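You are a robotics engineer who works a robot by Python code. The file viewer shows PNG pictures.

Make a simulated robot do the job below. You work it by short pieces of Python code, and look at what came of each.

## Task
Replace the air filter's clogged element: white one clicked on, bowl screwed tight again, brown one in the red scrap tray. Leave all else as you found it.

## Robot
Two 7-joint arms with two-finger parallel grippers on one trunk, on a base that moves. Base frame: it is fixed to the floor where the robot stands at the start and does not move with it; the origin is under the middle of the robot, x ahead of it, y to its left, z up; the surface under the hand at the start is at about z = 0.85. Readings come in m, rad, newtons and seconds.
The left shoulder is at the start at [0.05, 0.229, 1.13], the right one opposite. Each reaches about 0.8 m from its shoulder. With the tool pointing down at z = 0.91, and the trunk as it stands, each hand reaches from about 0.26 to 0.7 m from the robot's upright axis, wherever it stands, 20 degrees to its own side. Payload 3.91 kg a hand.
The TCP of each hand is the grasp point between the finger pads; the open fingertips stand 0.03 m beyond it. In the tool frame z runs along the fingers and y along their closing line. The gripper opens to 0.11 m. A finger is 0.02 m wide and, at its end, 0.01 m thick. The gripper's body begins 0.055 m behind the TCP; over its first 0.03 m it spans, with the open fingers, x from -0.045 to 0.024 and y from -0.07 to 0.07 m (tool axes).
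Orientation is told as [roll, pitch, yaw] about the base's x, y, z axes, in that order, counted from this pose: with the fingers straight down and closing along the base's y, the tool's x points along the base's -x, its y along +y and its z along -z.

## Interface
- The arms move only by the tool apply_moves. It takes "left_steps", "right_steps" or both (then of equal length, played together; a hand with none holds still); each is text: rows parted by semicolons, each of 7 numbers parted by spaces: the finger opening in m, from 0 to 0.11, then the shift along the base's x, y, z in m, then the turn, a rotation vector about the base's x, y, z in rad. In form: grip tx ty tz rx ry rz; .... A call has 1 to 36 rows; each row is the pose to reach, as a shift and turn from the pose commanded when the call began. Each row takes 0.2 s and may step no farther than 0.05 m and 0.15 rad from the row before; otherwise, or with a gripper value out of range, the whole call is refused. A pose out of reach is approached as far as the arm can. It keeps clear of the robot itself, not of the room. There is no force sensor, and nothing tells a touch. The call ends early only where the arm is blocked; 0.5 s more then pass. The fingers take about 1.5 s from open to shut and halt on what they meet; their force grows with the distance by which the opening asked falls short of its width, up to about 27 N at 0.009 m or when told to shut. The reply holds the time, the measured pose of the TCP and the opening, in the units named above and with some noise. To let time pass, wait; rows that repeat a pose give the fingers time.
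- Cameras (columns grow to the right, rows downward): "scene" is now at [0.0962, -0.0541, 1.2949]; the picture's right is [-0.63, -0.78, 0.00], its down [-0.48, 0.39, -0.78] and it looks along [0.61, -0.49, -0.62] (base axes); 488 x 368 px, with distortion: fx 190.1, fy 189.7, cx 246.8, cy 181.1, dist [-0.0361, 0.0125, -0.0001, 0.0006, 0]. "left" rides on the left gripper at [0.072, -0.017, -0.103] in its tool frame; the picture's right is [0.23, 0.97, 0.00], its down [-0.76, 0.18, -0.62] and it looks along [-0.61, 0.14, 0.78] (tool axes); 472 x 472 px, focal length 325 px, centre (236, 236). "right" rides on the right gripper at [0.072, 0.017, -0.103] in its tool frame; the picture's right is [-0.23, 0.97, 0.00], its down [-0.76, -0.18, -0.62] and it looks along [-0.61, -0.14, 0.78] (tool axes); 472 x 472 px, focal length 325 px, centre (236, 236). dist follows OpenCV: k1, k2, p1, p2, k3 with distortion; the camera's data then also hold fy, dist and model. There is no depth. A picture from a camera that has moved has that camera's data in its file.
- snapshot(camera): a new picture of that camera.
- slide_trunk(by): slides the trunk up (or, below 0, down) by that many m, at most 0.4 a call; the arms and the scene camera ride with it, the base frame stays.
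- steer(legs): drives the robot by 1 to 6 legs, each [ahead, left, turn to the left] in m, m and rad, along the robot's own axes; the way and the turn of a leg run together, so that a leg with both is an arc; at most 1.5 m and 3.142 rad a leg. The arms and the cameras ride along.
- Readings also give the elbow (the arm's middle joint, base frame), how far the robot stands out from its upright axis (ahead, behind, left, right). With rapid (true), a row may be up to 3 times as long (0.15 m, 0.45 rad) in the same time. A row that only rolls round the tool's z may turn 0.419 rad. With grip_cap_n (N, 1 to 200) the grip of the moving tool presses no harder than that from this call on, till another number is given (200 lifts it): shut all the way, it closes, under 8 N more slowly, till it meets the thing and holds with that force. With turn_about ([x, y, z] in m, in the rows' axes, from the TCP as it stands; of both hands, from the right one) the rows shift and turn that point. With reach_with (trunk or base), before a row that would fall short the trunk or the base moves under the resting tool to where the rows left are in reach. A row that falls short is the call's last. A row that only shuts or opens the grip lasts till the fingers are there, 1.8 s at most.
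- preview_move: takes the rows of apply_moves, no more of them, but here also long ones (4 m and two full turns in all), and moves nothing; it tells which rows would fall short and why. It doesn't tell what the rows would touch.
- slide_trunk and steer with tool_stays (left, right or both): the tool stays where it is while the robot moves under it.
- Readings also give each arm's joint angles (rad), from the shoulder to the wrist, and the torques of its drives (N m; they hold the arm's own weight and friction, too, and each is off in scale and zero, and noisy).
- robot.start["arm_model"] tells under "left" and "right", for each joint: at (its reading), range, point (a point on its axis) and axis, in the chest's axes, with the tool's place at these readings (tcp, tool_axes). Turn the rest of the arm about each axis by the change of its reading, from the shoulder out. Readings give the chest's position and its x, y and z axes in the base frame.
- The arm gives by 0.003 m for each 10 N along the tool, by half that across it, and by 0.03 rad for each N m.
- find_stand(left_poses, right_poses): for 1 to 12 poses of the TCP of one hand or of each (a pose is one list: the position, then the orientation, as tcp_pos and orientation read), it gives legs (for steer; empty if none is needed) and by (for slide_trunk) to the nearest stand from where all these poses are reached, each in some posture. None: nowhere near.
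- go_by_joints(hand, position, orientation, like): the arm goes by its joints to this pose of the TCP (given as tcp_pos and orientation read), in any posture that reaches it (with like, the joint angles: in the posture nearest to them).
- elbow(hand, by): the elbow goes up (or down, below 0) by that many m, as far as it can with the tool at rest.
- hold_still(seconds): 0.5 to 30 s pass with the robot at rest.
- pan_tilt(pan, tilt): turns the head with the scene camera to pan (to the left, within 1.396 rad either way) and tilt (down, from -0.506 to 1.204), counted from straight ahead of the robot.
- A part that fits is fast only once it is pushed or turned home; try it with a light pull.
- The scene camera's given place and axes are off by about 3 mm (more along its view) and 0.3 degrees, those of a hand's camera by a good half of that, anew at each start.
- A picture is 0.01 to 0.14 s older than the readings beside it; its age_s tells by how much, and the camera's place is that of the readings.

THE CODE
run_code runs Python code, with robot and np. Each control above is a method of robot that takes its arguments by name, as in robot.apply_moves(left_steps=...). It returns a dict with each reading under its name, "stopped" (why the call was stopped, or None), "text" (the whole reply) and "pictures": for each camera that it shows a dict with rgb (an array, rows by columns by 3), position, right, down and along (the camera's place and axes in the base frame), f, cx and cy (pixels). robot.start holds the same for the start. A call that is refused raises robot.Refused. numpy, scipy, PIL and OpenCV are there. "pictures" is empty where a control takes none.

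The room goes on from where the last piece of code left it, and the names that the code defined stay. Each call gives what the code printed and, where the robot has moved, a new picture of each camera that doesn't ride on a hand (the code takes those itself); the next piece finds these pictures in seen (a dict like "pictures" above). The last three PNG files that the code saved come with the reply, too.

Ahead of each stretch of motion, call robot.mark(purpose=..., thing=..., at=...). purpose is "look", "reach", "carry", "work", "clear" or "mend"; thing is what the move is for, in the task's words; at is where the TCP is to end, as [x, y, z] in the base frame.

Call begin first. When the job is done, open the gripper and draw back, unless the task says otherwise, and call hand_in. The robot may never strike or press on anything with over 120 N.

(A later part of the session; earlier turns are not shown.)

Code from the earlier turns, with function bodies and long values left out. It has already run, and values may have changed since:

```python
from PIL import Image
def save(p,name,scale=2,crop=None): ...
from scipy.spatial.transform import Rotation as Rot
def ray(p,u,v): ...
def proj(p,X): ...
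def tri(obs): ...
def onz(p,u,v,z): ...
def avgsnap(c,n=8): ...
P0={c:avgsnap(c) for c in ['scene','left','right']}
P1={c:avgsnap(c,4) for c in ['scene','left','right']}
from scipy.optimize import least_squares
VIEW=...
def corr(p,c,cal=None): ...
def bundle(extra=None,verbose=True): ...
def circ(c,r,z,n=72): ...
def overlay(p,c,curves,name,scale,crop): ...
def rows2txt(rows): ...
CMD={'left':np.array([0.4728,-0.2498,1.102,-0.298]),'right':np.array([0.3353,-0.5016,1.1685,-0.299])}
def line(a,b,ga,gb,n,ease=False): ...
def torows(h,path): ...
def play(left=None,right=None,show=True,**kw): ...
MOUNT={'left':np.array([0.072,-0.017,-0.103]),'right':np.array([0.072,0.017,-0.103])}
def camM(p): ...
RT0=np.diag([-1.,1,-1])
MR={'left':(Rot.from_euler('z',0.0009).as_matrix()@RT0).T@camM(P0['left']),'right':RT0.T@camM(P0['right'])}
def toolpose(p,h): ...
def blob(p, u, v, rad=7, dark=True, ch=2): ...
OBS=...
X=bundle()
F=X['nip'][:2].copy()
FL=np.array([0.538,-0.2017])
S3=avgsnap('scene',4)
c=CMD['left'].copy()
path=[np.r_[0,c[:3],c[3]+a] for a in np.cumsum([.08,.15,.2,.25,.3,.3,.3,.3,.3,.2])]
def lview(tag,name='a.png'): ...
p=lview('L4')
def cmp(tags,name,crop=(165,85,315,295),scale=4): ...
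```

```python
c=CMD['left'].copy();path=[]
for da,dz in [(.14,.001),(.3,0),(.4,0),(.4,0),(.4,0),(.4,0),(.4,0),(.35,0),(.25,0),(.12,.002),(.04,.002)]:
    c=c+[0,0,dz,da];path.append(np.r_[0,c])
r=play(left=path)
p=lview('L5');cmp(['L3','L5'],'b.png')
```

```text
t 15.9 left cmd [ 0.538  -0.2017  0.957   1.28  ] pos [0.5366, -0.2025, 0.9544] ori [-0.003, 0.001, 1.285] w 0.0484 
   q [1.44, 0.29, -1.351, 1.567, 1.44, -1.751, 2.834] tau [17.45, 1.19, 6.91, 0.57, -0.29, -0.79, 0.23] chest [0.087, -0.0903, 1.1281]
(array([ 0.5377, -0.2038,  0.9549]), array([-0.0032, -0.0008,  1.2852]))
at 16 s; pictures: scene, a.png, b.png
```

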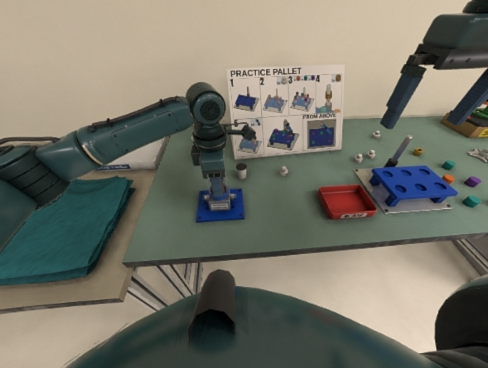

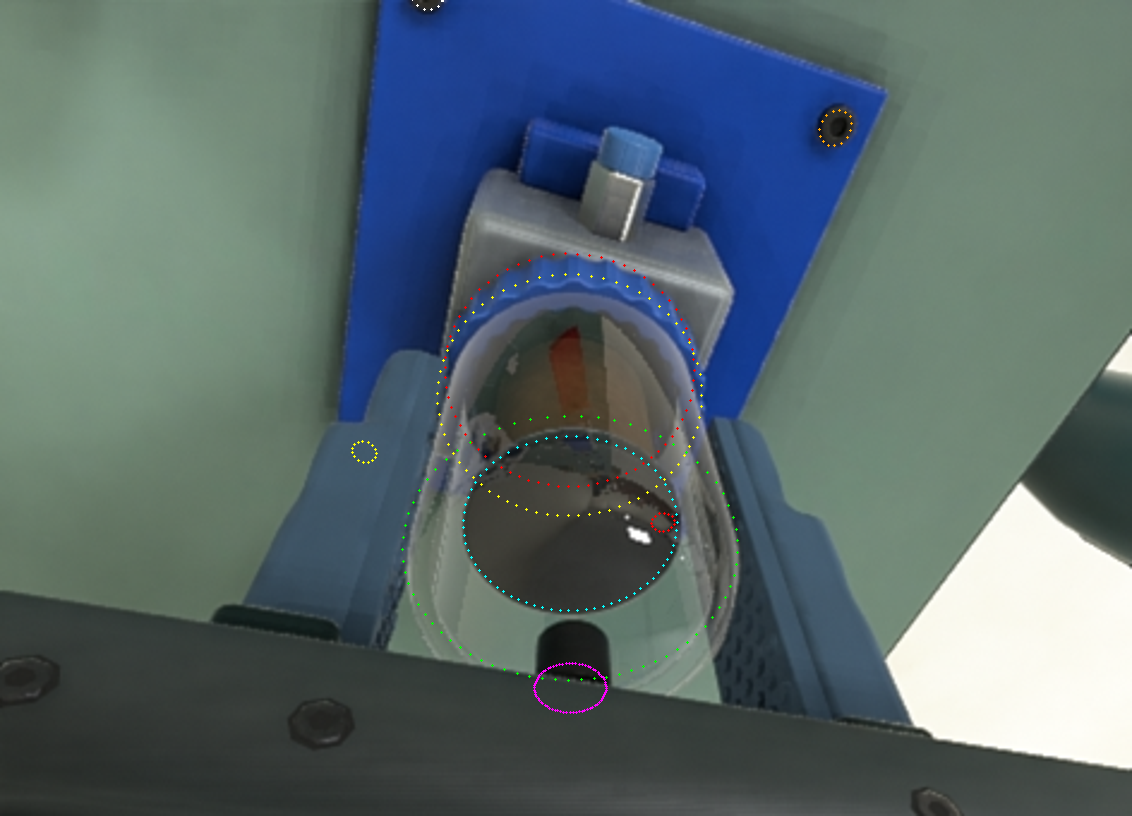

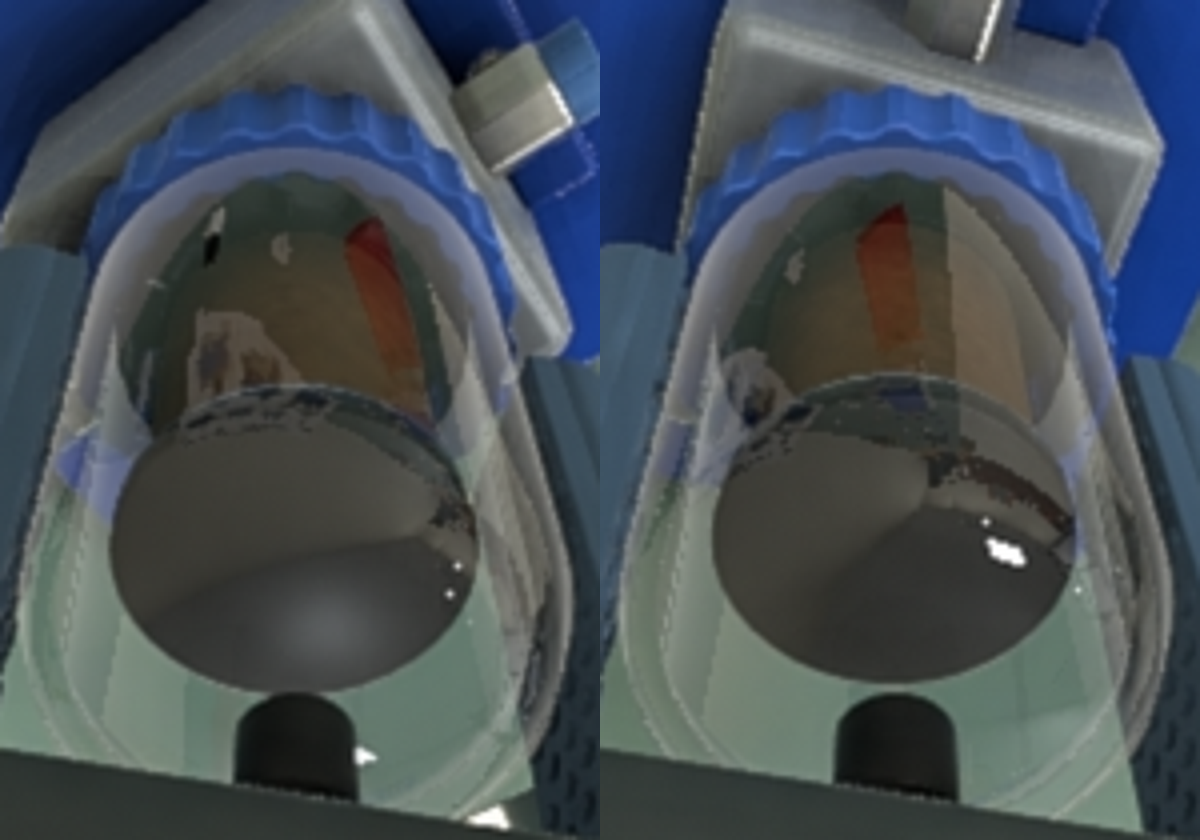

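```python
def capedge(p):
    a=np.asarray(p['rgb'],float)[:,235:242,1].mean(1)
    v=236
    base=np.median(a[232:240])
    while v<275 and a[v]<base+25: v+=1
    return v-1+(base+25-a[v-1])/(a[v]-a[v-1])+.5
print([round(capedge(VIEW[t][1]),2) for t in ('L3','L4','L5')])
def roll(c,tot,g,step=.41):
    n=int(np.ceil(abs(tot)/step+0.6));w=np.ones(n)
    if n>2: w[0]=w[-1]=.7
    w=w/w.sum()*tot
    return [np.r_[g,c[:3],c[3]+a] for a in np.cumsum(w)]
robot.mark(purpose="work",thing="bowl of the air filter",at=[FL[0],FL[1],0.958])
c=CMD['left'].copy();c[2]=0.9538
path=[np.r_[0,c],np.r_[.064,c]]+roll(c,-5.58,.064)
c=path[-1][1:].copy();path.append(np.r_[0,c])
r=play(left=path)
p=avgsnap('left',2);VIEW['L6']=('left',p);e0=capedge(p);print('edge',e0,toolpose(p,'left')[:2])
turned=0
for k in range(3):
    c=CMD['left'].copy();c=c+[0,0,.0006+(.003 if k==0 else 0),.14]
    path=[np.r_[0,c]]+roll(c,1.72,0)
    r=play(left=path);turned+=1.86
    p=avgsnap('left',2);VIEW['L7%d'%k]=('left',p);e=capedge(p)
    rise=(e0-e)/1.647
    print('turned',turned,'rise mm',rise,'thread mm',turned/np.pi,toolpose(p,'left')[:2])
    if rise>turned/np.pi+1.2: break
cmp(['L6','L7%d'%k],'b.png')
```

```text
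[np.float64(-227.5), np.float64(257.26), np.float64(255.65)]
t 20.8 left cmd [ 0.538  -0.2017  0.9538 -4.3   ] pos [0.5376, -0.2023, 0.9516] ori [-0.001, -0.004, 1.981] w 0.0481 
   q [1.527, 0.3, -1.475, 1.56, 1.531, -1.658, -2.749] tau [15.73, 0.14, 5.62, 0.3, -0.01, -0.08, 0.14] chest [0.0888, -0.0895, 1.1315]
edge 256.38493723849376 (array([ 0.5379, -0.2028,  0.955 ]), array([-0.0004, -0.0039,  1.982 ]))
t 22.4 left cmd [ 0.538  -0.2017  0.9574 -2.44  ] pos [0.5389, -0.2014, 0.9544] ori [0.001, -0.006, -2.443] w 0.0481 
   q [1.518, 0.304, -1.45, 1.566, 1.522, -1.672, -0.887] tau [21.05, 0.96, 9.52, 0.0, -0.42, -0.09, 0.23] chest [0.0879, -0.0892, 1.1269]
turned 1.86 rise mm 0.48243824694026544 thread mm 0.5920563883018507 (array([ 0.5382, -0.2024,  0.9532]), array([ 0.0001, -0.0039, -2.4401]))
t 24.0 left cmd [ 0.538  -0.2017  0.958  -0.58  ] pos [0.5384, -0.2022, 0.9555] ori [0.001, -0.004, -0.578] w 0.0481 
   q [1.477, 0.3, -1.415, 1.571, 1.477, -1.695, 0.977] tau [19.96, 0.39, 9.11, 0.36, -0.61, -0.09, 0.16] chest [0.0879, -0.0895, 1.134]
turned 3.72 rise mm 1.6161270630410005 thread mm 1.1841127766037014 (array([ 0.5378, -0.2026,  0.9556]), array([-0.0002, -0.0045, -0.5766]))
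t 25.6 left cmd [ 0.538  -0.2017  0.9586  1.28  ] pos [0.5391, -0.2017, 0.9553] ori [0.001, -0.004, 1.283] w 0.0481 
   q [1.454, 0.29, -1.368, 1.564, 1.456, -1.742, 2.834] tau [20.88, 0.22, 9.52, 0.67, -0.64, -0.1, 0.23] chest [0.0884, -0.0895, 1.1284]
turned 5.58 rise mm 1.8844488394011916 thread mm 1.776169164905552 (array([ 0.5379, -0.2036,  0.9558]), array([ 0.0015, -0.0042,  1.2845]))
at 26 s; pictures: scene, b.png
```

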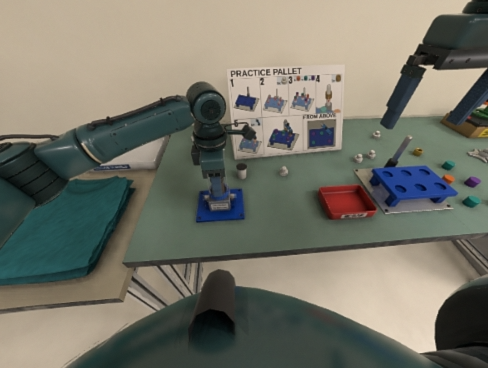

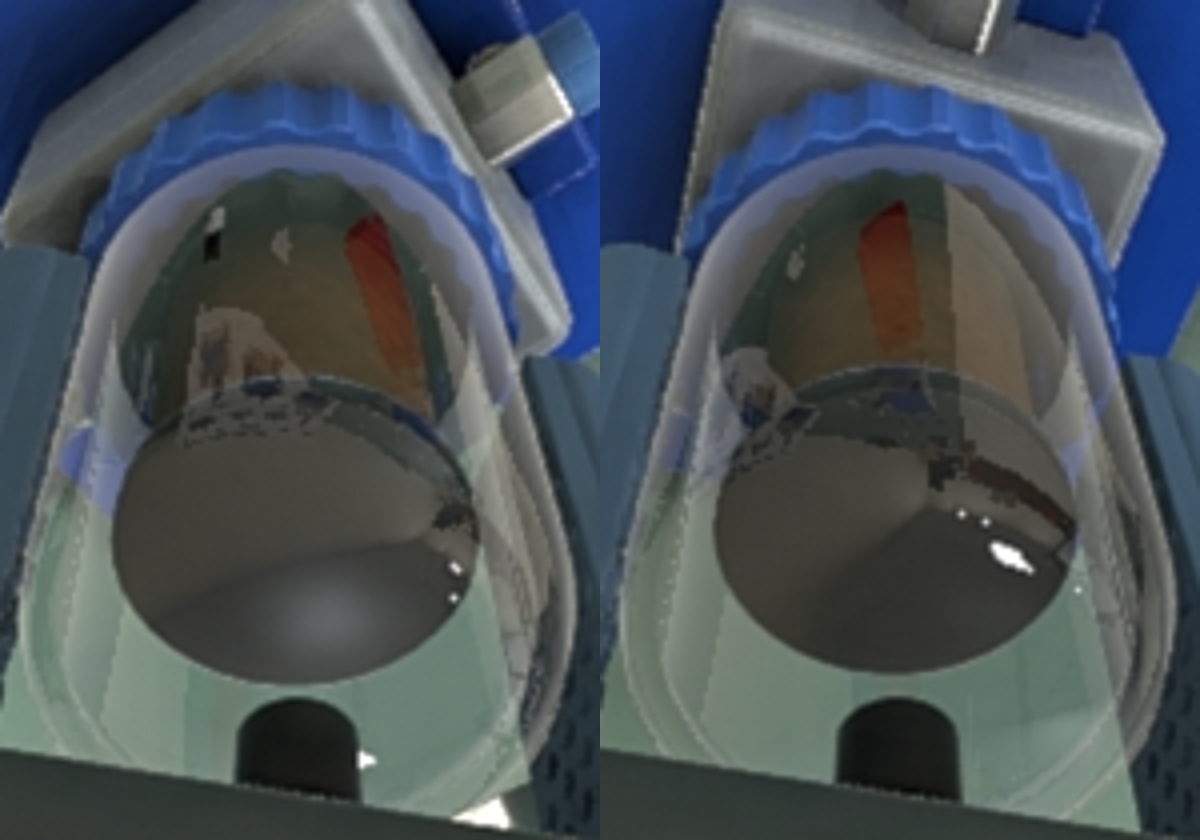

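```python
robot.mark(purpose="work",thing="bowl of the air filter",at=[FL[0],FL[1],0.96])
c=CMD['left'].copy();c[2]=0.9556
path=[np.r_[0,c],np.r_[.064,c]]+roll(c,-5.58,.064)
c=path[-1][1:].copy();path.append(np.r_[0,c])
r=play(left=path)
p=avgsnap('left',2);VIEW['L8']=('left',p);e0=capedge(p);print('edge',e0,toolpose(p,'left')[:2])
turned=0
for k in range(3):
    c=CMD['left'].copy();c=c+[0,0,.0006+(.0026 if k==0 else 0),.14]
    path=[np.r_[0,c]]+roll(c,1.72,0)
    r=play(left=path);turned+=1.86
    p=avgsnap('left',2);VIEW['L9%d'%k]=('left',p);e=capedge(p)
    rise=(e0-e)/1.6
    print('turned',turned,'rise mm',rise,'thread mm',turned/np.pi,toolpose(p,'left')[:2])
    if rise>turned/np.pi+1.1 or r['left_joint torques'][0]<17: break
cmp(['L8','L9%d'%k],'b.png')
```

```text
t 30.6 left cmd [ 0.538  -0.2017  0.9556 -4.3   ] pos [0.5391, -0.2016, 0.9555] ori [0.004, 0.0, 1.98] w 0.048 
   q [1.517, 0.304, -1.459, 1.564, 1.522, -1.663, -2.749] tau [15.87, -0.24, 5.66, 0.42, -0.09, -0.12, 0.14] chest [0.0888, -0.0884, 1.1322]
edge 253.1295731707317 (array([ 0.5385, -0.2022,  0.9562]), array([ 0.0058, -0.0004,  1.9827]))
t 32.7 left cmd [ 0.538  -0.2017  0.9588 -2.44  ] pos [0.5372, -0.2008, 0.959] ori [-0.002, -0.004, -2.442] w 0.0475 
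   q [1.518, 0.305, -1.442, 1.567, 1.522, -1.681, -0.89] tau [15.28, 0.69, 5.82, 0.5, 0.04, -0.13, 0.11] chest [0.0873, -0.0897, 1.1299]
turned 1.86 rise mm 3.1722733191708663 thread mm 0.5920563883018507 (array([ 0.5379, -0.201 ,  0.9602]), array([ 0.0001, -0.0051, -2.4426]))
at 33 s; pictures: scene, b.png
```

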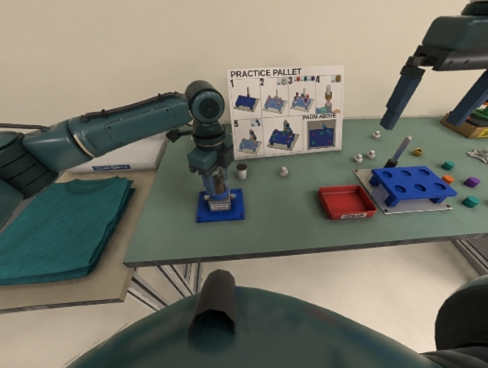

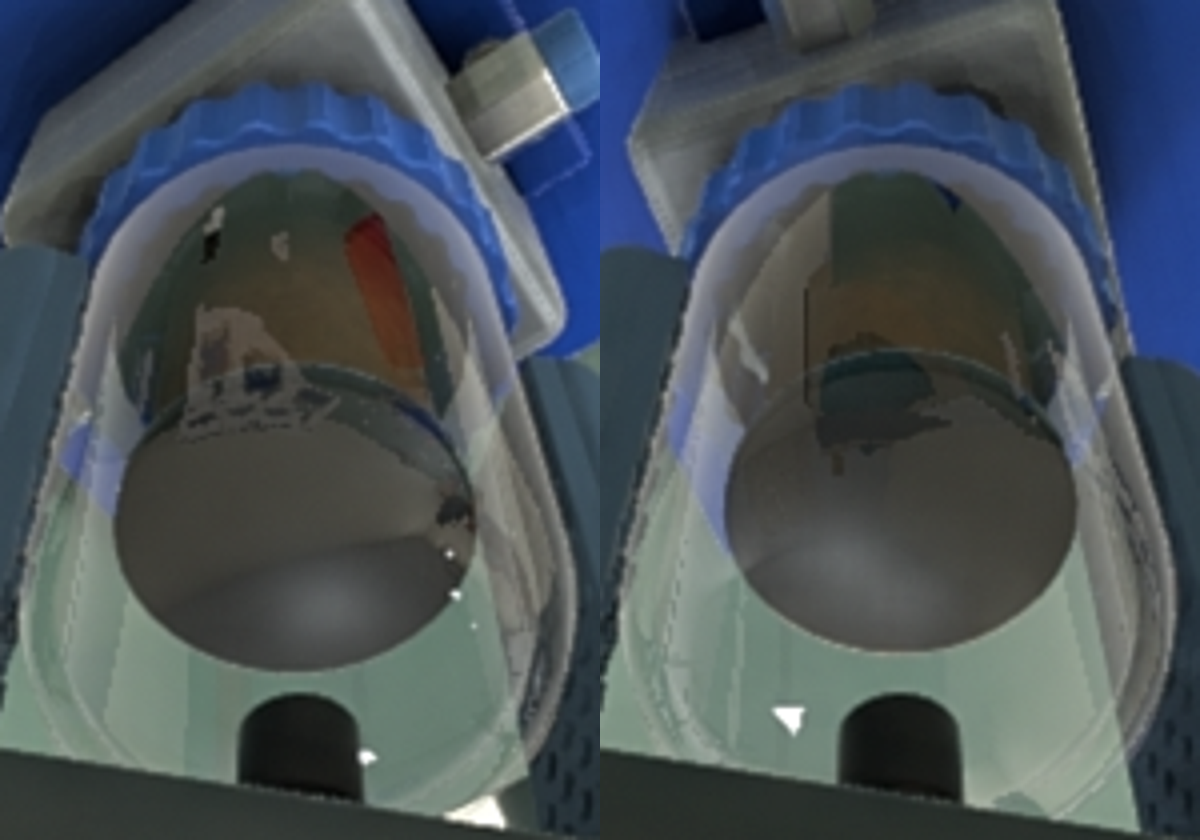

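```python
def fakecam(h,pos,yaw):
    Rt=Rot.from_euler('z',yaw).as_matrix()@RT0;M=Rt@MR[h]
    return dict(position=np.array(pos)+Rt@MOUNT[h],right=M[:,0],down=M[:,1],along=M[:,2],f=325.2,cx=236.,cy=236.)
for pos in [(0.565,-0.025,1.04),(0.565,-0.025,1.07),(0.59,-0.03,1.05)]:
  for yaw in [-0.4,-0.7,-1.0,-1.3]:
    print(pos,yaw,proj(fakecam('left',pos,yaw),[[*F,.905],[*F,.957]]).round(0).tolist())
print(robot.preview_move(right_steps=torows('right',[[.07,*F,1.03,-0.4],[.07,*F,.955,-0.4],[.07,*F,1.02,-0.4],[.07,.40,-.53,.95,-0.4],[.07,.40,-.53,.895,-0.4],[.07,.40,-.53,.95,-0.4],[.07,.626,-.305,.97,-0.4],[.07,.626,-.305,.892,-0.4]]))['text'])
```

```text
(0.565, -0.025, 1.04) -0.4 [[-12.0, 115.0], [-64.0, 144.0]]
(0.565, -0.025, 1.04) -0.7 [[29.0, 180.0], [-8.0, 217.0]]
(0.565, -0.025, 1.04) -1.0 [[77.0, 227.0], [52.0, 266.0]]
(0.565, -0.025, 1.04) -1.3 [[127.0, 258.0], [111.0, 298.0]]
(0.565, -0.025, 1.07) -0.4 [[10.0, 102.0], [-32.0, 126.0]]
(0.565, -0.025, 1.07) -0.7 [[46.0, 164.0], [15.0, 194.0]]
(0.565, -0.025, 1.07) -1.0 [[88.0, 208.0], [67.0, 242.0]]
(0.565, -0.025, 1.07) -1.3 [[134.0, 239.0], [120.0, 274.0]]
(0.59, -0.03, 1.05) -0.4 [[-20.0, 73.0], [-76.0, 94.0]]
(0.59, -0.03, 1.05) -0.7 [[15.0, 147.0], [-26.0, 178.0]]
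(0.59, -0.03, 1.05) -1.0 [[58.0, 201.0], [30.0, 237.0]]
(0.59, -0.03, 1.05) -1.3 [[106.0, 239.0], [87.0, 277.0]]
right hand would fall short: row 1, 2, 3, 4, 7, 8 (row 1: joint 1, 2 at its end (1 is at the shoulder); short by 0.153 m and 0.035 rad; another posture of the arm reaches the last pose; with reach_with the robot looks for a place from which the rows are in reach)
at 33 s; pictures: scene
```

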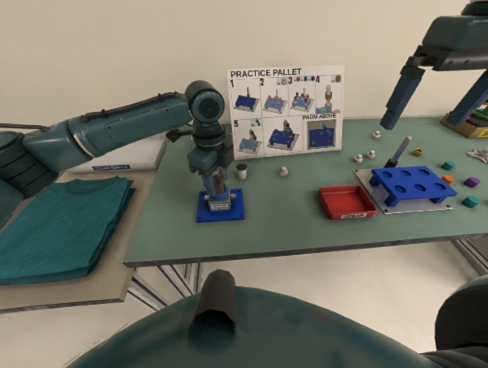

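```python
AM=robot.start['arm_model']
def fk(h,q,chest=None):
    m=AM[h];T=np.eye(4);pts=[]
    for i in range(7):
        a=np.array(m['axis'][i],float);a/=np.linalg.norm(a);pt=np.array(m['point'][i])
        pts.append((T@np.r_[pt,1])[:3])
        Ri=Rot.from_rotvec(a*(q[i]-m['at'][i])).as_matrix();Ti=np.eye(4);Ti[:3,:3]=Ri;Ti[:3,3]=pt-Ri@pt;T=T@Ti
    pos=(T@np.r_[m['tcp'],1])[:3];Rt=T[:3,:3]@np.array(m['tool_axes']).T
    Rc=Rot.from_euler('z',-0.298).as_matrix();c=np.array([0.0878,-0.0897,1.131])
    return Rc@pos+c,Rc@Rt,np.array(pts)@Rc.T+c
def ik(h,pos,yaw,q0,w=1e-3):
    Rg=Rot.from_euler('z',yaw).as_matrix()@RT0;rg=np.array(AM[h]['range'])
    def f(q):
        p,Rt,_=fk(h,q);return np.r_[p-pos,0.3*Rot.from_matrix(Rt@Rg.T).as_rotvec(),w*(q-q0)]
    s=least_squares(f,np.clip(q0,rg[:,0]+.02,rg[:,1]-.02),bounds=(rg[:,0]+.01,rg[:,1]-.01));return s.x,np.linalg.norm(s.fun[:6])
qr=np.array(r['right_joint angles']);print(qr,fk('right',qr)[0])
like=np.array([1.6,0.3,1.4,1.55,-1.6,1.75,-2.0])
for tgt in [(*F,1.04),(*F,.955),(.40,-.53,.895),(.626,-.305,.892),(0.46,-0.33,1.08)]:
    q,e=ik('right',np.array(tgt),-0.4,like);print(tgt,q,round(e,4),fk('right',q)[2][3])
for tgt in [(*F,1.04),(0.47,-0.31,1.08)]:
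  q,e=ik('right',np.array(tgt),-0.4,like);print(tgt)
  for s in np.linspace(0,1,11):
    p_,Rt,pts=fk('right',qr+(q-qr)*s);print(round(s,1),p_,Rt[:,2],pts[3])
S=corr(P1['scene'],'scene')
print('sign top right',tri([(S,860/2.5,164/2.5),(corr(P0['scene'],'scene'),700/2.5,214/2.5)]),'top left',tri([(S,227,70),(corr(P0['scene'],'scene'),461/2.5,231/2.5)]))
```

```text
[-0.141  2.241  0.513  1.874 -0.843  1.632 -2.588] [ 0.3352 -0.5019  1.169 ]
(np.float64(0.5381238229992018), np.float64(-0.20263893027528823), 1.04) [ 1.4725  0.0638 -1.1075  1.3853 -1.7668  1.9971 -1.7836] 0.0 [ 0.364  -0.4161  1.1095]
(np.float64(0.5381238229992018), np.float64(-0.20263893027528823), 0.955) [ 1.204   0.0453 -1.0325  1.4389 -2.0457  1.9971 -1.8524] 0.0 [ 0.3498 -0.4065  1.0292]
(0.4, -0.53, 0.895) [ 0.5989  0.8618 -0.4128  1.8742 -2.0677  1.9971 -2.4894] 0.0 [ 0.1273 -0.5821  0.9696]
(0.626, -0.305, 0.892) [ 1.0559 -0.1028 -0.5416  0.9556 -2.6946  1.9258 -2.5045] 0.0 [ 0.3445 -0.3641  0.9946]
(0.46, -0.33, 1.08) [ 1.5873  0.5433 -1.1399  1.7775 -1.4595  1.997  -1.7779] 0.0 [ 0.2883 -0.5423  1.1439]
(np.float64(0.5381238229992018), np.float64(-0.20263893027528823), 1.04)
0.0 [ 0.3352 -0.5019  1.169 ] [ 0.0018  0.0002 -1.    ] [ 0.0422 -0.563   1.3268]
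0.1 [ 0.3135 -0.5627  1.1575] [ 0.1015  0.1013 -0.9897] [ 0.0026 -0.5916  1.2731]
0.2 [ 0.3015 -0.6024  1.1233] [ 0.1742  0.2152 -0.9609] [-0.0145 -0.6123  1.2091]
0.3 [ 0.3087 -0.617   1.0766] [ 0.2116  0.3348 -0.9182] [-0.0065 -0.6245  1.1432]
0.4 [ 0.3371 -0.6051  1.03  ] [ 0.2064  0.4462 -0.8708] [ 0.0257 -0.6274  1.0842]
0.5 [ 0.3817 -0.5683  0.9948] [ 0.1571  0.5302 -0.8332] [ 0.0778 -0.62    1.0396]
0.6 [ 0.4327 -0.5105  0.9773] [ 0.0742  0.5651 -0.8217] [ 0.1429 -0.6016  1.0147]
0.7 [ 0.4796 -0.4379  0.9781] [-0.0175  0.5324 -0.8463] [ 0.2123 -0.5715  1.0119]
0.8 [ 0.5144 -0.3579  0.9929] [-0.0825  0.4218 -0.9029] [ 0.2773 -0.5298  1.03  ]
0.9 [ 0.5336 -0.2775  1.0155] [-0.0844  0.2373 -0.9678] [ 0.3298 -0.4774  1.0647]
1.0 [ 0.5381 -0.2026  1.04  ] [ 0.  0. -1.] [ 0.364  -0.4161  1.1095]
(0.47, -0.31, 1.08)
0.0 [ 0.3352 -0.5019  1.169 ] [ 0.0018  0.0002 -1.    ] [ 0.0422 -0.563   1.3268]
0.1 [ 0.3092 -0.5488  1.1608] [ 0.0737  0.0831 -0.9938] [ 0.0024 -0.5853  1.2844]
0.2 [ 0.2928 -0.578   1.137 ] [ 0.13    0.1812 -0.9748] [-0.0188 -0.6035  1.2329]
0.3 [ 0.2921 -0.5885  1.105 ] [ 0.1635  0.2847 -0.9446] [-0.0193 -0.6175  1.1788]
0.4 [ 0.3081 -0.5808  1.0734] [ 0.167   0.3799 -0.9098] [ 0.0007 -0.6265  1.1291]
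0.5 [ 0.3372 -0.5563  1.0495] [ 0.138   0.4507 -0.8819] [ 0.0389 -0.6298  1.0898]
0.6 [ 0.373  -0.5179  1.0373] [ 0.0831  0.4806 -0.873 ] [ 0.0903 -0.6263  1.0658]
0.7 [ 0.4084 -0.4694  1.0374] [ 0.0188  0.4551 -0.8902] [ 0.149  -0.6148  1.0601]
0.8 [ 0.4378 -0.4153  1.0472] [-0.0315  0.365  -0.9305] [ 0.2082 -0.5946  1.0729]
0.9 [ 0.4583 -0.3607  1.0626] [-0.0433  0.2098 -0.9768] [ 0.2614 -0.565   1.1023]
1.0 [ 0.47 -0.31  1.08] [ 0.  0. -1.] [ 0.3032 -0.5263  1.1442]
sign top right (array([ 1.8127, -1.9462,  0.7934]), [[0.3, -0.2], [-0.2, 0.2]]) top left (array([ 0.8116, -0.3388,  1.1282]), [[-0.0, -0.1], [0.0, 0.1]])
at 33 s; pictures: none, as the robot has not moved
```

```python
like=np.array([1.7,0.35,-1.5,1.55,-1.5,1.65,-1.9])
for tgt in [(*F,1.04),(*F,.955),(.40,-.53,.895),(.40,-.53,.95),(.626,-.305,.892),(0.46,-0.33,1.08)]:
    q,e=ik('right',np.array(tgt),-0.4,like);print(np.array(tgt),q,round(e,4),fk('right',q)[2][3])
for tgt in [(*F,1.05),(0.47,-0.31,1.08)]:
  q,e=ik('right',np.array(tgt),-0.4,like);print(tgt,q)
  for s in np.linspace(0,1,11):
    p_,Rt,pts=fk('right',qr+(q-qr)*s);print(round(s,1),p_,Rt[:,2],pts[3])
```

```text
[ 0.5381 -0.2026  1.04  ] [ 1.7396  0.1398 -1.4806  1.3853 -1.4261  1.7121 -1.776 ] 0.0 [ 0.3531 -0.4353  1.1849]
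[ 0.5381 -0.2026  0.955 ] [ 1.6006  0.1568 -1.5657  1.4389 -1.543   1.5843 -1.757 ] 0.0 [ 0.3555 -0.4415  1.1404]
[ 0.4   -0.53   0.895] [ 1.5127  1.1732 -1.648   1.8741 -1.6317  1.4528 -2.334 ] 0.0 [ 0.1187 -0.6297  1.1215]
[ 0.4  -0.53  0.95] [ 1.5978  1.1813 -1.575   1.8852 -1.5546  1.5874 -2.3353] 0.0 [ 0.1166 -0.6302  1.1347]
[ 0.626 -0.305  0.892] [ 1.4975  0.1399 -1.6114  0.9557 -1.601   1.4874 -2.2208] 0.0 [ 0.3568 -0.4364  1.1076]
[ 0.46 -0.33  1.08] [ 1.8045  0.5983 -1.4192  1.7775 -1.3174  1.8036 -1.8156] 0.0 [ 0.2698 -0.5507  1.1959]
(np.float64(0.5381238229992018), np.float64(-0.20263893027528823), 1.05) [ 1.756   0.136  -1.4711  1.3735 -1.4134  1.7275 -1.7802]
0.0 [ 0.3352 -0.5019  1.169 ] [ 0.0018  0.0002 -1.    ] [ 0.0422 -0.563   1.3268]
0.1 [ 0.3143 -0.5597  1.1587] [ 0.1211  0.1319 -0.9838] [-0.0009 -0.5898  1.2749]
0.2 [ 0.3057 -0.5951  1.1266] [ 0.2159  0.2726 -0.9376] [-0.019  -0.6102  1.2122]
0.3 [ 0.3188 -0.604   1.0841] [ 0.2688  0.4132 -0.8701] [-0.0094 -0.6235  1.1487]
0.4 [ 0.3537 -0.5853  1.0446] [ 0.2668  0.5391 -0.7989] [ 0.0263 -0.6289  1.0945]
0.5 [ 0.4023 -0.5411  1.0188] [ 0.2085  0.6305 -0.7476] [ 0.0824 -0.6249  1.058 ]
0.6 [ 0.4524 -0.4768  1.0101] [ 0.109   0.6655 -0.7384] [ 0.1504 -0.6102  1.0445]
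0.7 [ 0.4932 -0.4009  1.0154] [ 0.0002  0.624  -0.7814] [ 0.2202 -0.5836  1.0553]
0.8 [ 0.5192 -0.3236  1.0273] [-0.0764  0.4942 -0.866 ] [ 0.2819 -0.5447  1.0878]
0.9 [ 0.532  -0.2551  1.0394] [-0.0828  0.279  -0.9567] [ 0.3277 -0.4943  1.1356]
1.0 [ 0.5381 -0.2026  1.05  ] [ 0.  0. -1.] [ 0.3526 -0.4339  1.1901]
(0.47, -0.31, 1.08) [ 1.8049  0.5296 -1.4231  1.7343 -1.3224  1.7957 -1.7914]
0.0 [ 0.3352 -0.5019  1.169 ] [ 0.0018  0.0002 -1.    ] [ 0.0422 -0.563   1.3268]
0.1 [ 0.3097 -0.5485  1.1612] [ 0.0884  0.0959 -0.9915] [-0.0004 -0.5838  1.2857]
0.2 [ 0.295  -0.5763  1.1377] [ 0.1603  0.2068 -0.9652] [-0.0232 -0.6014  1.235 ]
0.3 [ 0.2974 -0.5842  1.1066] [ 0.2058  0.322  -0.9241] [-0.0237 -0.6156  1.1821]
0.4 [ 0.3172 -0.5726  1.0771] [ 0.2146  0.4269 -0.8785] [-0.0023 -0.6258  1.1348]
0.5 [ 0.3492 -0.5435  1.0565] [ 0.1835  0.5046 -0.8436] [ 0.0374 -0.6309  1.1   ]
0.6 [ 0.3856 -0.5007  1.0479] [ 0.1208  0.5371 -0.8348] [ 0.0899 -0.6294  1.0828]
0.7 [ 0.4187 -0.4493  1.0499] [ 0.0461  0.5082 -0.86  ] [ 0.1481 -0.6201  1.0856]
0.8 [ 0.4438 -0.3959  1.0584] [-0.0139  0.4076 -0.9131] [ 0.2042 -0.6017  1.1083]
0.9 [ 0.46   -0.3474  1.0691] [-0.034   0.2343 -0.9716] [ 0.2516 -0.5736  1.1476]
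1.0 [ 0.47 -0.31  1.08] [-0. -0. -1.] [ 0.2848 -0.5358  1.1983]
at 33 s; pictures: none, as the robot has not moved
```

```python
robot.mark(purpose="carry",thing="bowl of the air filter",at=[0.565,-0.025,1.05])
c=CMD['left'].copy();path=[]
zs=[.963,.972,.986,1.003,1.02,1.035,1.044,1.049,1.05,1.05,1.05,1.05,1.05,1.05]
ss=[0,0,0,0,0,0,.06,.2,.38,.57,.74,.88,.97,1]
yaws=np.linspace(c[3],-0.8,15)[1:]
for z,s,y in zip(zs,ss,yaws): path.append(np.r_[0,FL+(np.array([.565,-.025])-FL)*s,z,y])
r=play(left=path)
p=avgsnap('left',3);VIEW['L10']=('left',p);save(p,'a.png',2)
S4=avgsnap('scene',4);save(S4,'b.png',7,(130,110,270,230))
```

```text
t 36.0 left cmd [ 0.565 -0.025  1.05  -0.8  ] pos [0.5639, -0.024, 1.0496] ori [-0.005, 0.005, -0.797] w 0.0475 
   q [1.723, 0.826, -1.415, 1.834, 1.749, -1.801, 0.538] tau [13.1, -0.66, 5.34, -1.17, -0.06, -0.1, 0.13] chest [0.0879, -0.0897, 1.1328]
at 36 s; pictures: scene, a.png, b.png
```

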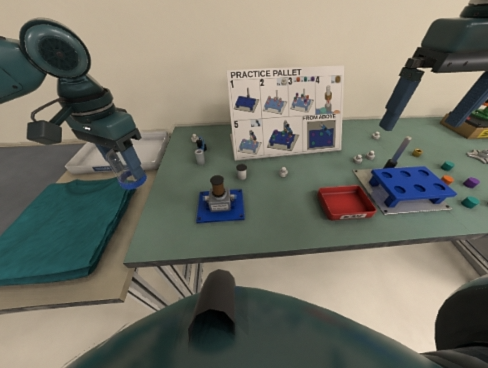

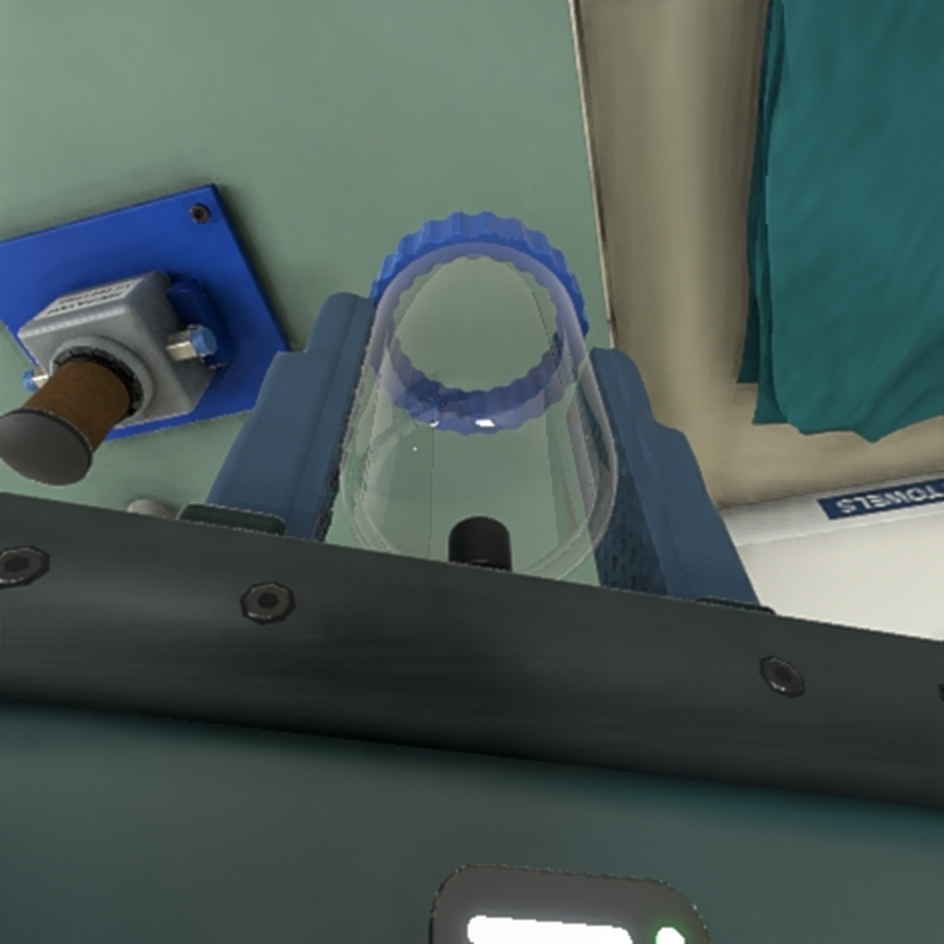

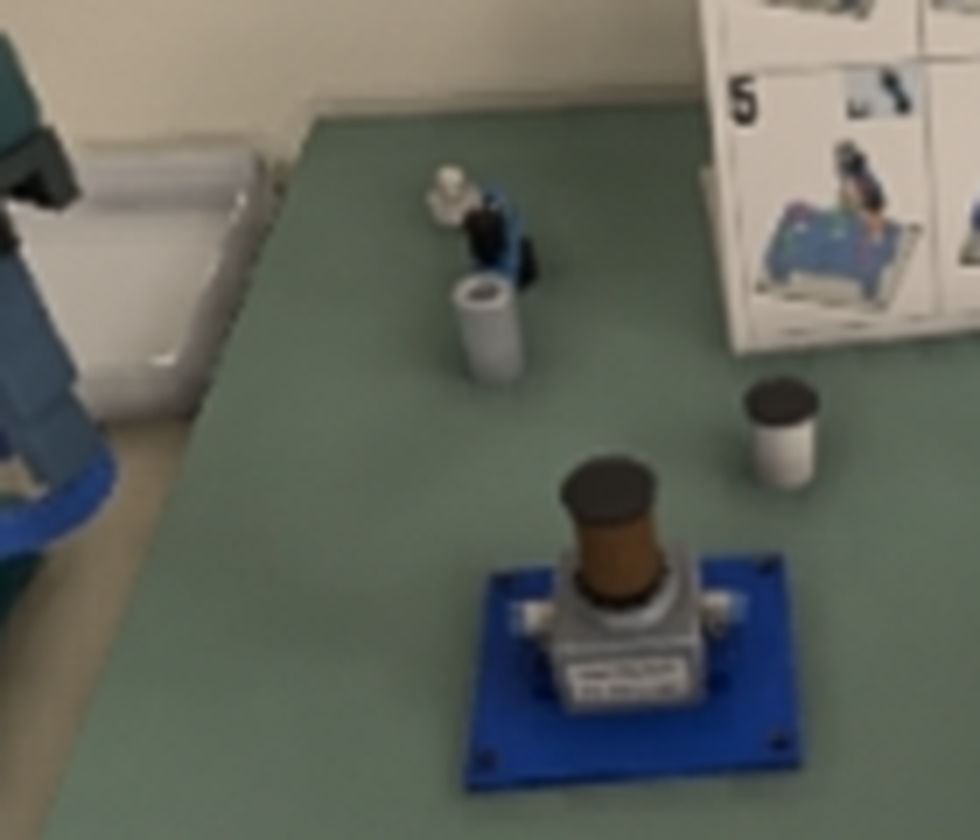

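```python
robot.mark(purpose="reach",thing="brown element",at=[F[0],F[1],0.955])
q,e=ik('right',np.array([*F,1.04]),-0.4,like)
r=robot.go_by_joints(hand='right',position=[float(F[0]),float(F[1]),1.04],orientation=[0,0,-0.4],like=[float(x) for x in q])
print(r['text'])
CMD['right']=np.array([F[0],F[1],1.04,-0.4])
p=avgsnap('right',4);VIEW['R2']=('right',p);print(toolpose(p,'right')[:2])
overlay(p,'right',[circ(F,.017,X['brown'][2]),circ(X['white'],.017,X['white'][2])]+[circ(X[n],.0035,X[n][2],16) for n in 'ABCD'],'a.png',3,(60,0,420,300))
save(VIEW['L10'][1],'b.png',8,(0,120,120,250))
```

```text
Traceback (most recent call last):
  File "code21", line 4, in <module>
    r=robot.go_by_joints(hand='right',position=[float(F[0]),float(F[1]),1.04],orientation=[0,0,-0.4],like=[float(x) for x in q])
Refused: it found no way there; nothing moved
at 36 s; pictures: scene
```

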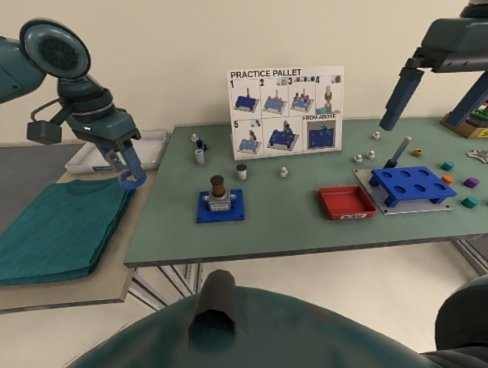

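```python
robot.mark(purpose="reach",thing="brown element",at=[F[0],F[1],0.955])
done=None
for tgt in [(0.53,-0.215,1.06),(0.51,-0.245,1.06),(0.49,-0.28,1.07),(0.47,-0.31,1.08),(0.44,-0.35,1.08),(0.41,-0.40,1.08)]:
    q,e=ik('right',np.array(tgt),-0.4,like)
    try:
        r=robot.go_by_joints(hand='right',position=list(tgt),orientation=[0,0,-0.4],like=[float(x) for x in q])
        done=tgt;break
    except robot.Refused as ex: print(tgt,ex)
if done:
    print(done,q,r['text'])
    CMD['right']=np.array([*done,-0.4])
    p=avgsnap('right',4);VIEW['R2']=('right',p);print(toolpose(p,'right')[:2])
    overlay(p,'right',[circ(F,.017,X['brown'][2]),circ(X['white'],.017,X['white'][2])]+[circ(X[n],.0035,X[n][2],16) for n in 'ABCD'],'a.png',2.5,(0,0,472,330))
save(VIEW['L10'][1],'b.png',8,(0,120,120,250))
```

```text
(0.53, -0.215, 1.06) it found no way there; nothing moved
(0.51, -0.245, 1.06) it found no way there; nothing moved
(0.49, -0.28, 1.07) it found no way there; nothing moved
(0.47, -0.31, 1.08) it found no way there; nothing moved
(0.44, -0.35, 1.08) [ 1.8073  0.6883 -1.4107  1.8562 -1.3012  1.8119 -1.8238] clock: 40.4
left_tcp_pos: [0.5639, -0.0241, 1.0493]
left_orientation: [-0.004, 0.003, -0.801]
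left_width: 0.0475
left_joint angles: [1.73, 0.824, -1.417, 1.833, 1.754, -1.803, 0.534]
left_joint torques: [13.15, 0.09, 5.84, -0.76, 0.02, -0.11, 0.17]
left_elbow: [0.4785, 0.2541, 1.1675]
right_tcp_pos: [0.44, -0.3507, 1.0799]
right_orientation: [-0.003, 0.002, -0.396]
right_width: 0.11
right_joint angles: [1.826, 0.689, -1.431, 1.85, -1.29, 1.805, -1.836]
right_joint torques: [13.94, -0.31, 5.5, -1.04, 0.08, -0.15, 0.03]
right_elbow: [0.2447, -0.5676, 1.1944]
trunk travel left (down, up): [-0.35, 0.153]
robot x, y, heading: [0.0867, -0.0905, -0.299]
stands out: [0.485, 0.295, 0.508, 0.473]
chest position: [0.0883, -0.089, 1.1297]
chest axes: [[0.956, -0.2935, 0.0], [0.2935, 0.956, 0.0], [0.0, 0.0, 1.0]]
head pan, tilt: [-0.122, 0.78]
(array([ 0.4409, -0.3506,  1.0815]), array([-0.002 ,  0.004 , -0.3963]))
at 40 s; pictures: scene, a.png, b.png
```

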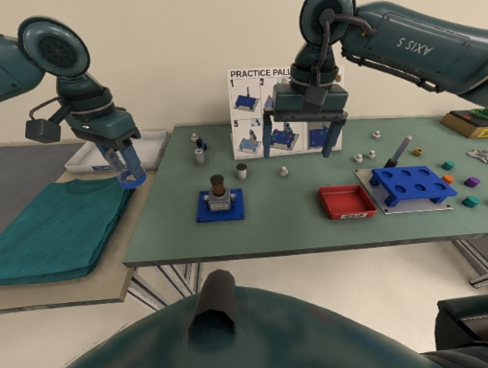

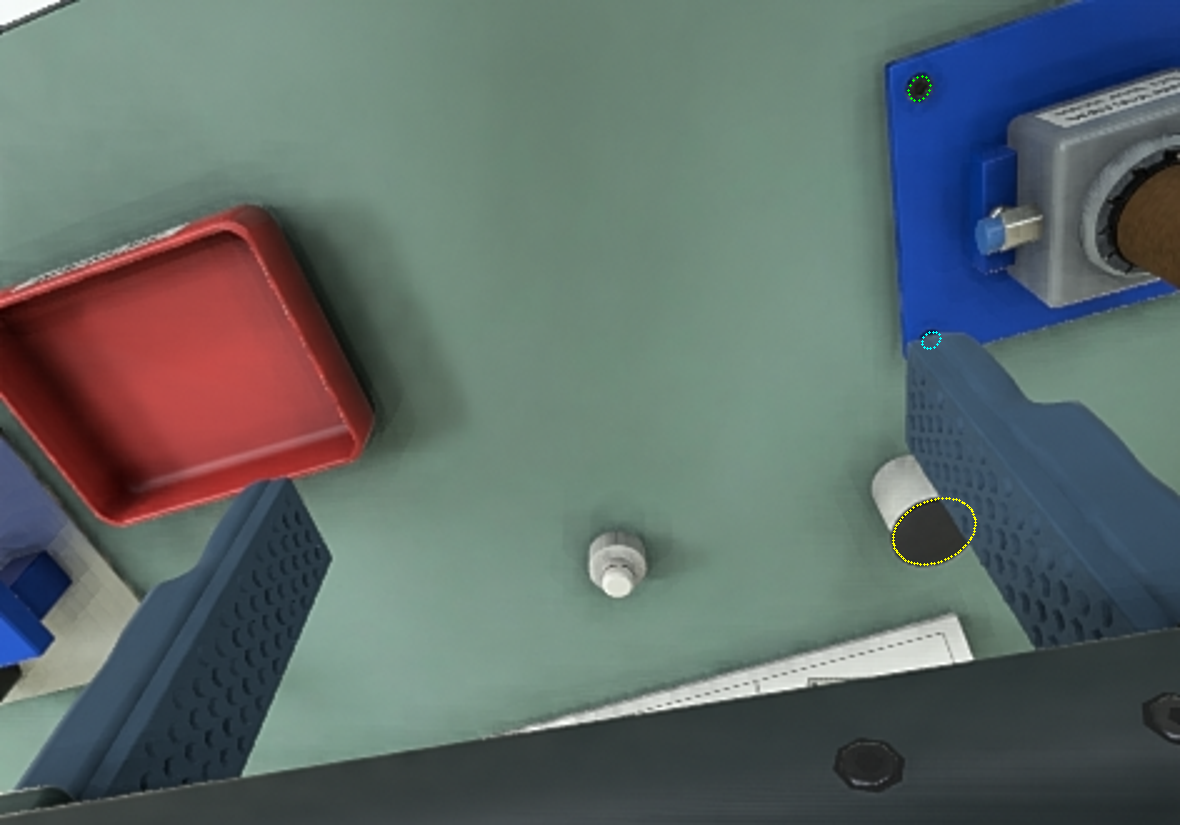

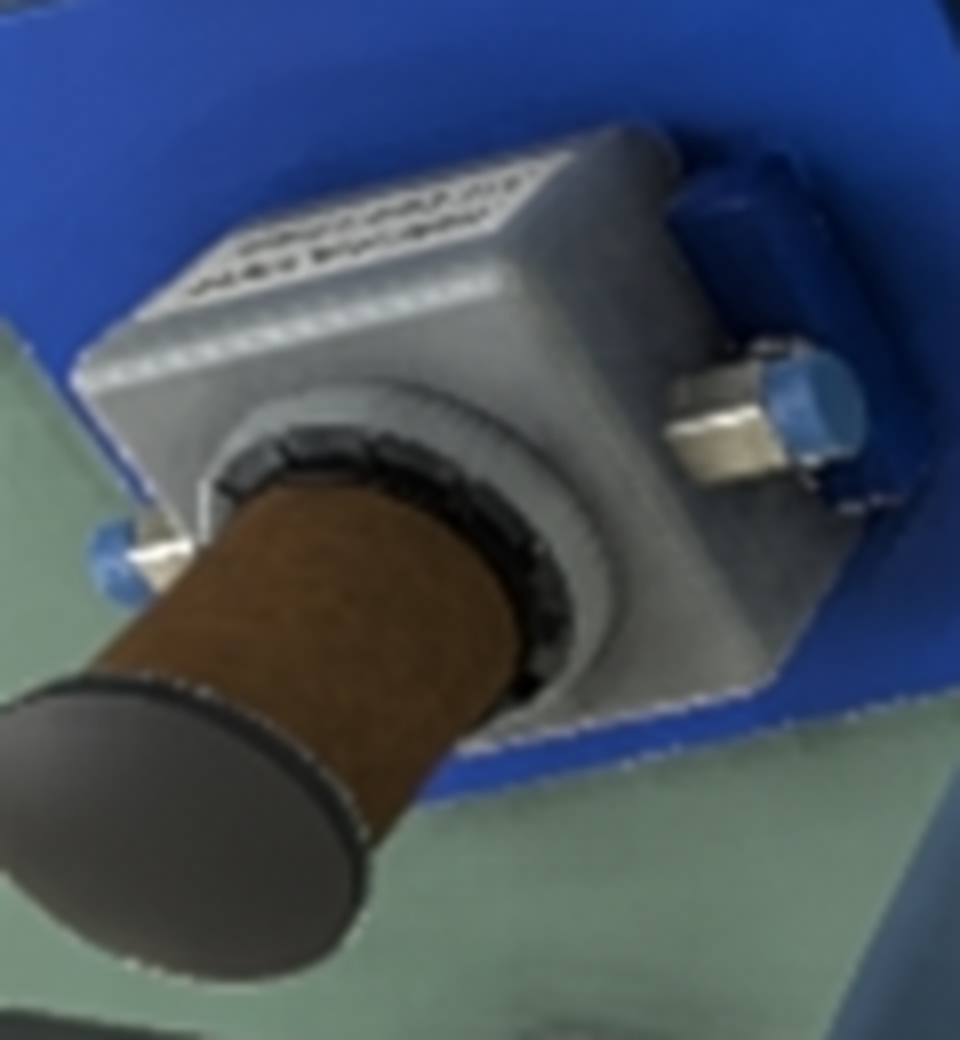

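```python
robot.mark(purpose="reach",thing="brown element",at=[F[0],F[1],0.955])
c=CMD['right'].copy();path=[]
for k in range(1,9):
    s=0.5-0.5*np.cos(np.pi*k/8);sz=(k/8)**1.3
    path.append(np.r_[.11-.05*k/8,c[:2]+(F-c[:2])*s,c[2]+(1.005-c[2])*sz,-0.4])
r=play(right=path)
p=avgsnap('right',4);VIEW['R3']=('right',p);print(toolpose(p,'right')[:2])
overlay(p,'right',[circ(F,.017,X['brown'][2]),circ(X['white'],.017,X['white'][2]),circ(F,.015,.915)]+[circ(X[n],.0035,X[n][2],16) for n in 'ABCD'],'a.png',4,(90,0,400,270))
```

```text
t 42.3 right cmd [ 0.5381 -0.2026  1.005  -0.4   ] pos [0.5395, -0.2054, 1.0045] ori [-0.003, 0.0, -0.405] w 0.0601 
   q [1.714, 0.152, -1.548, 1.412, -1.44, 1.642, -1.77] tau [17.57, 1.52, 5.63, -0.39, -0.06, -0.14, 0.11] chest [0.0882, -0.0897, 1.1266]
(array([ 0.5387, -0.2041,  1.0047]), array([-0.0059, -0.0008, -0.4048]))
at 42 s; pictures: scene, a.png
```

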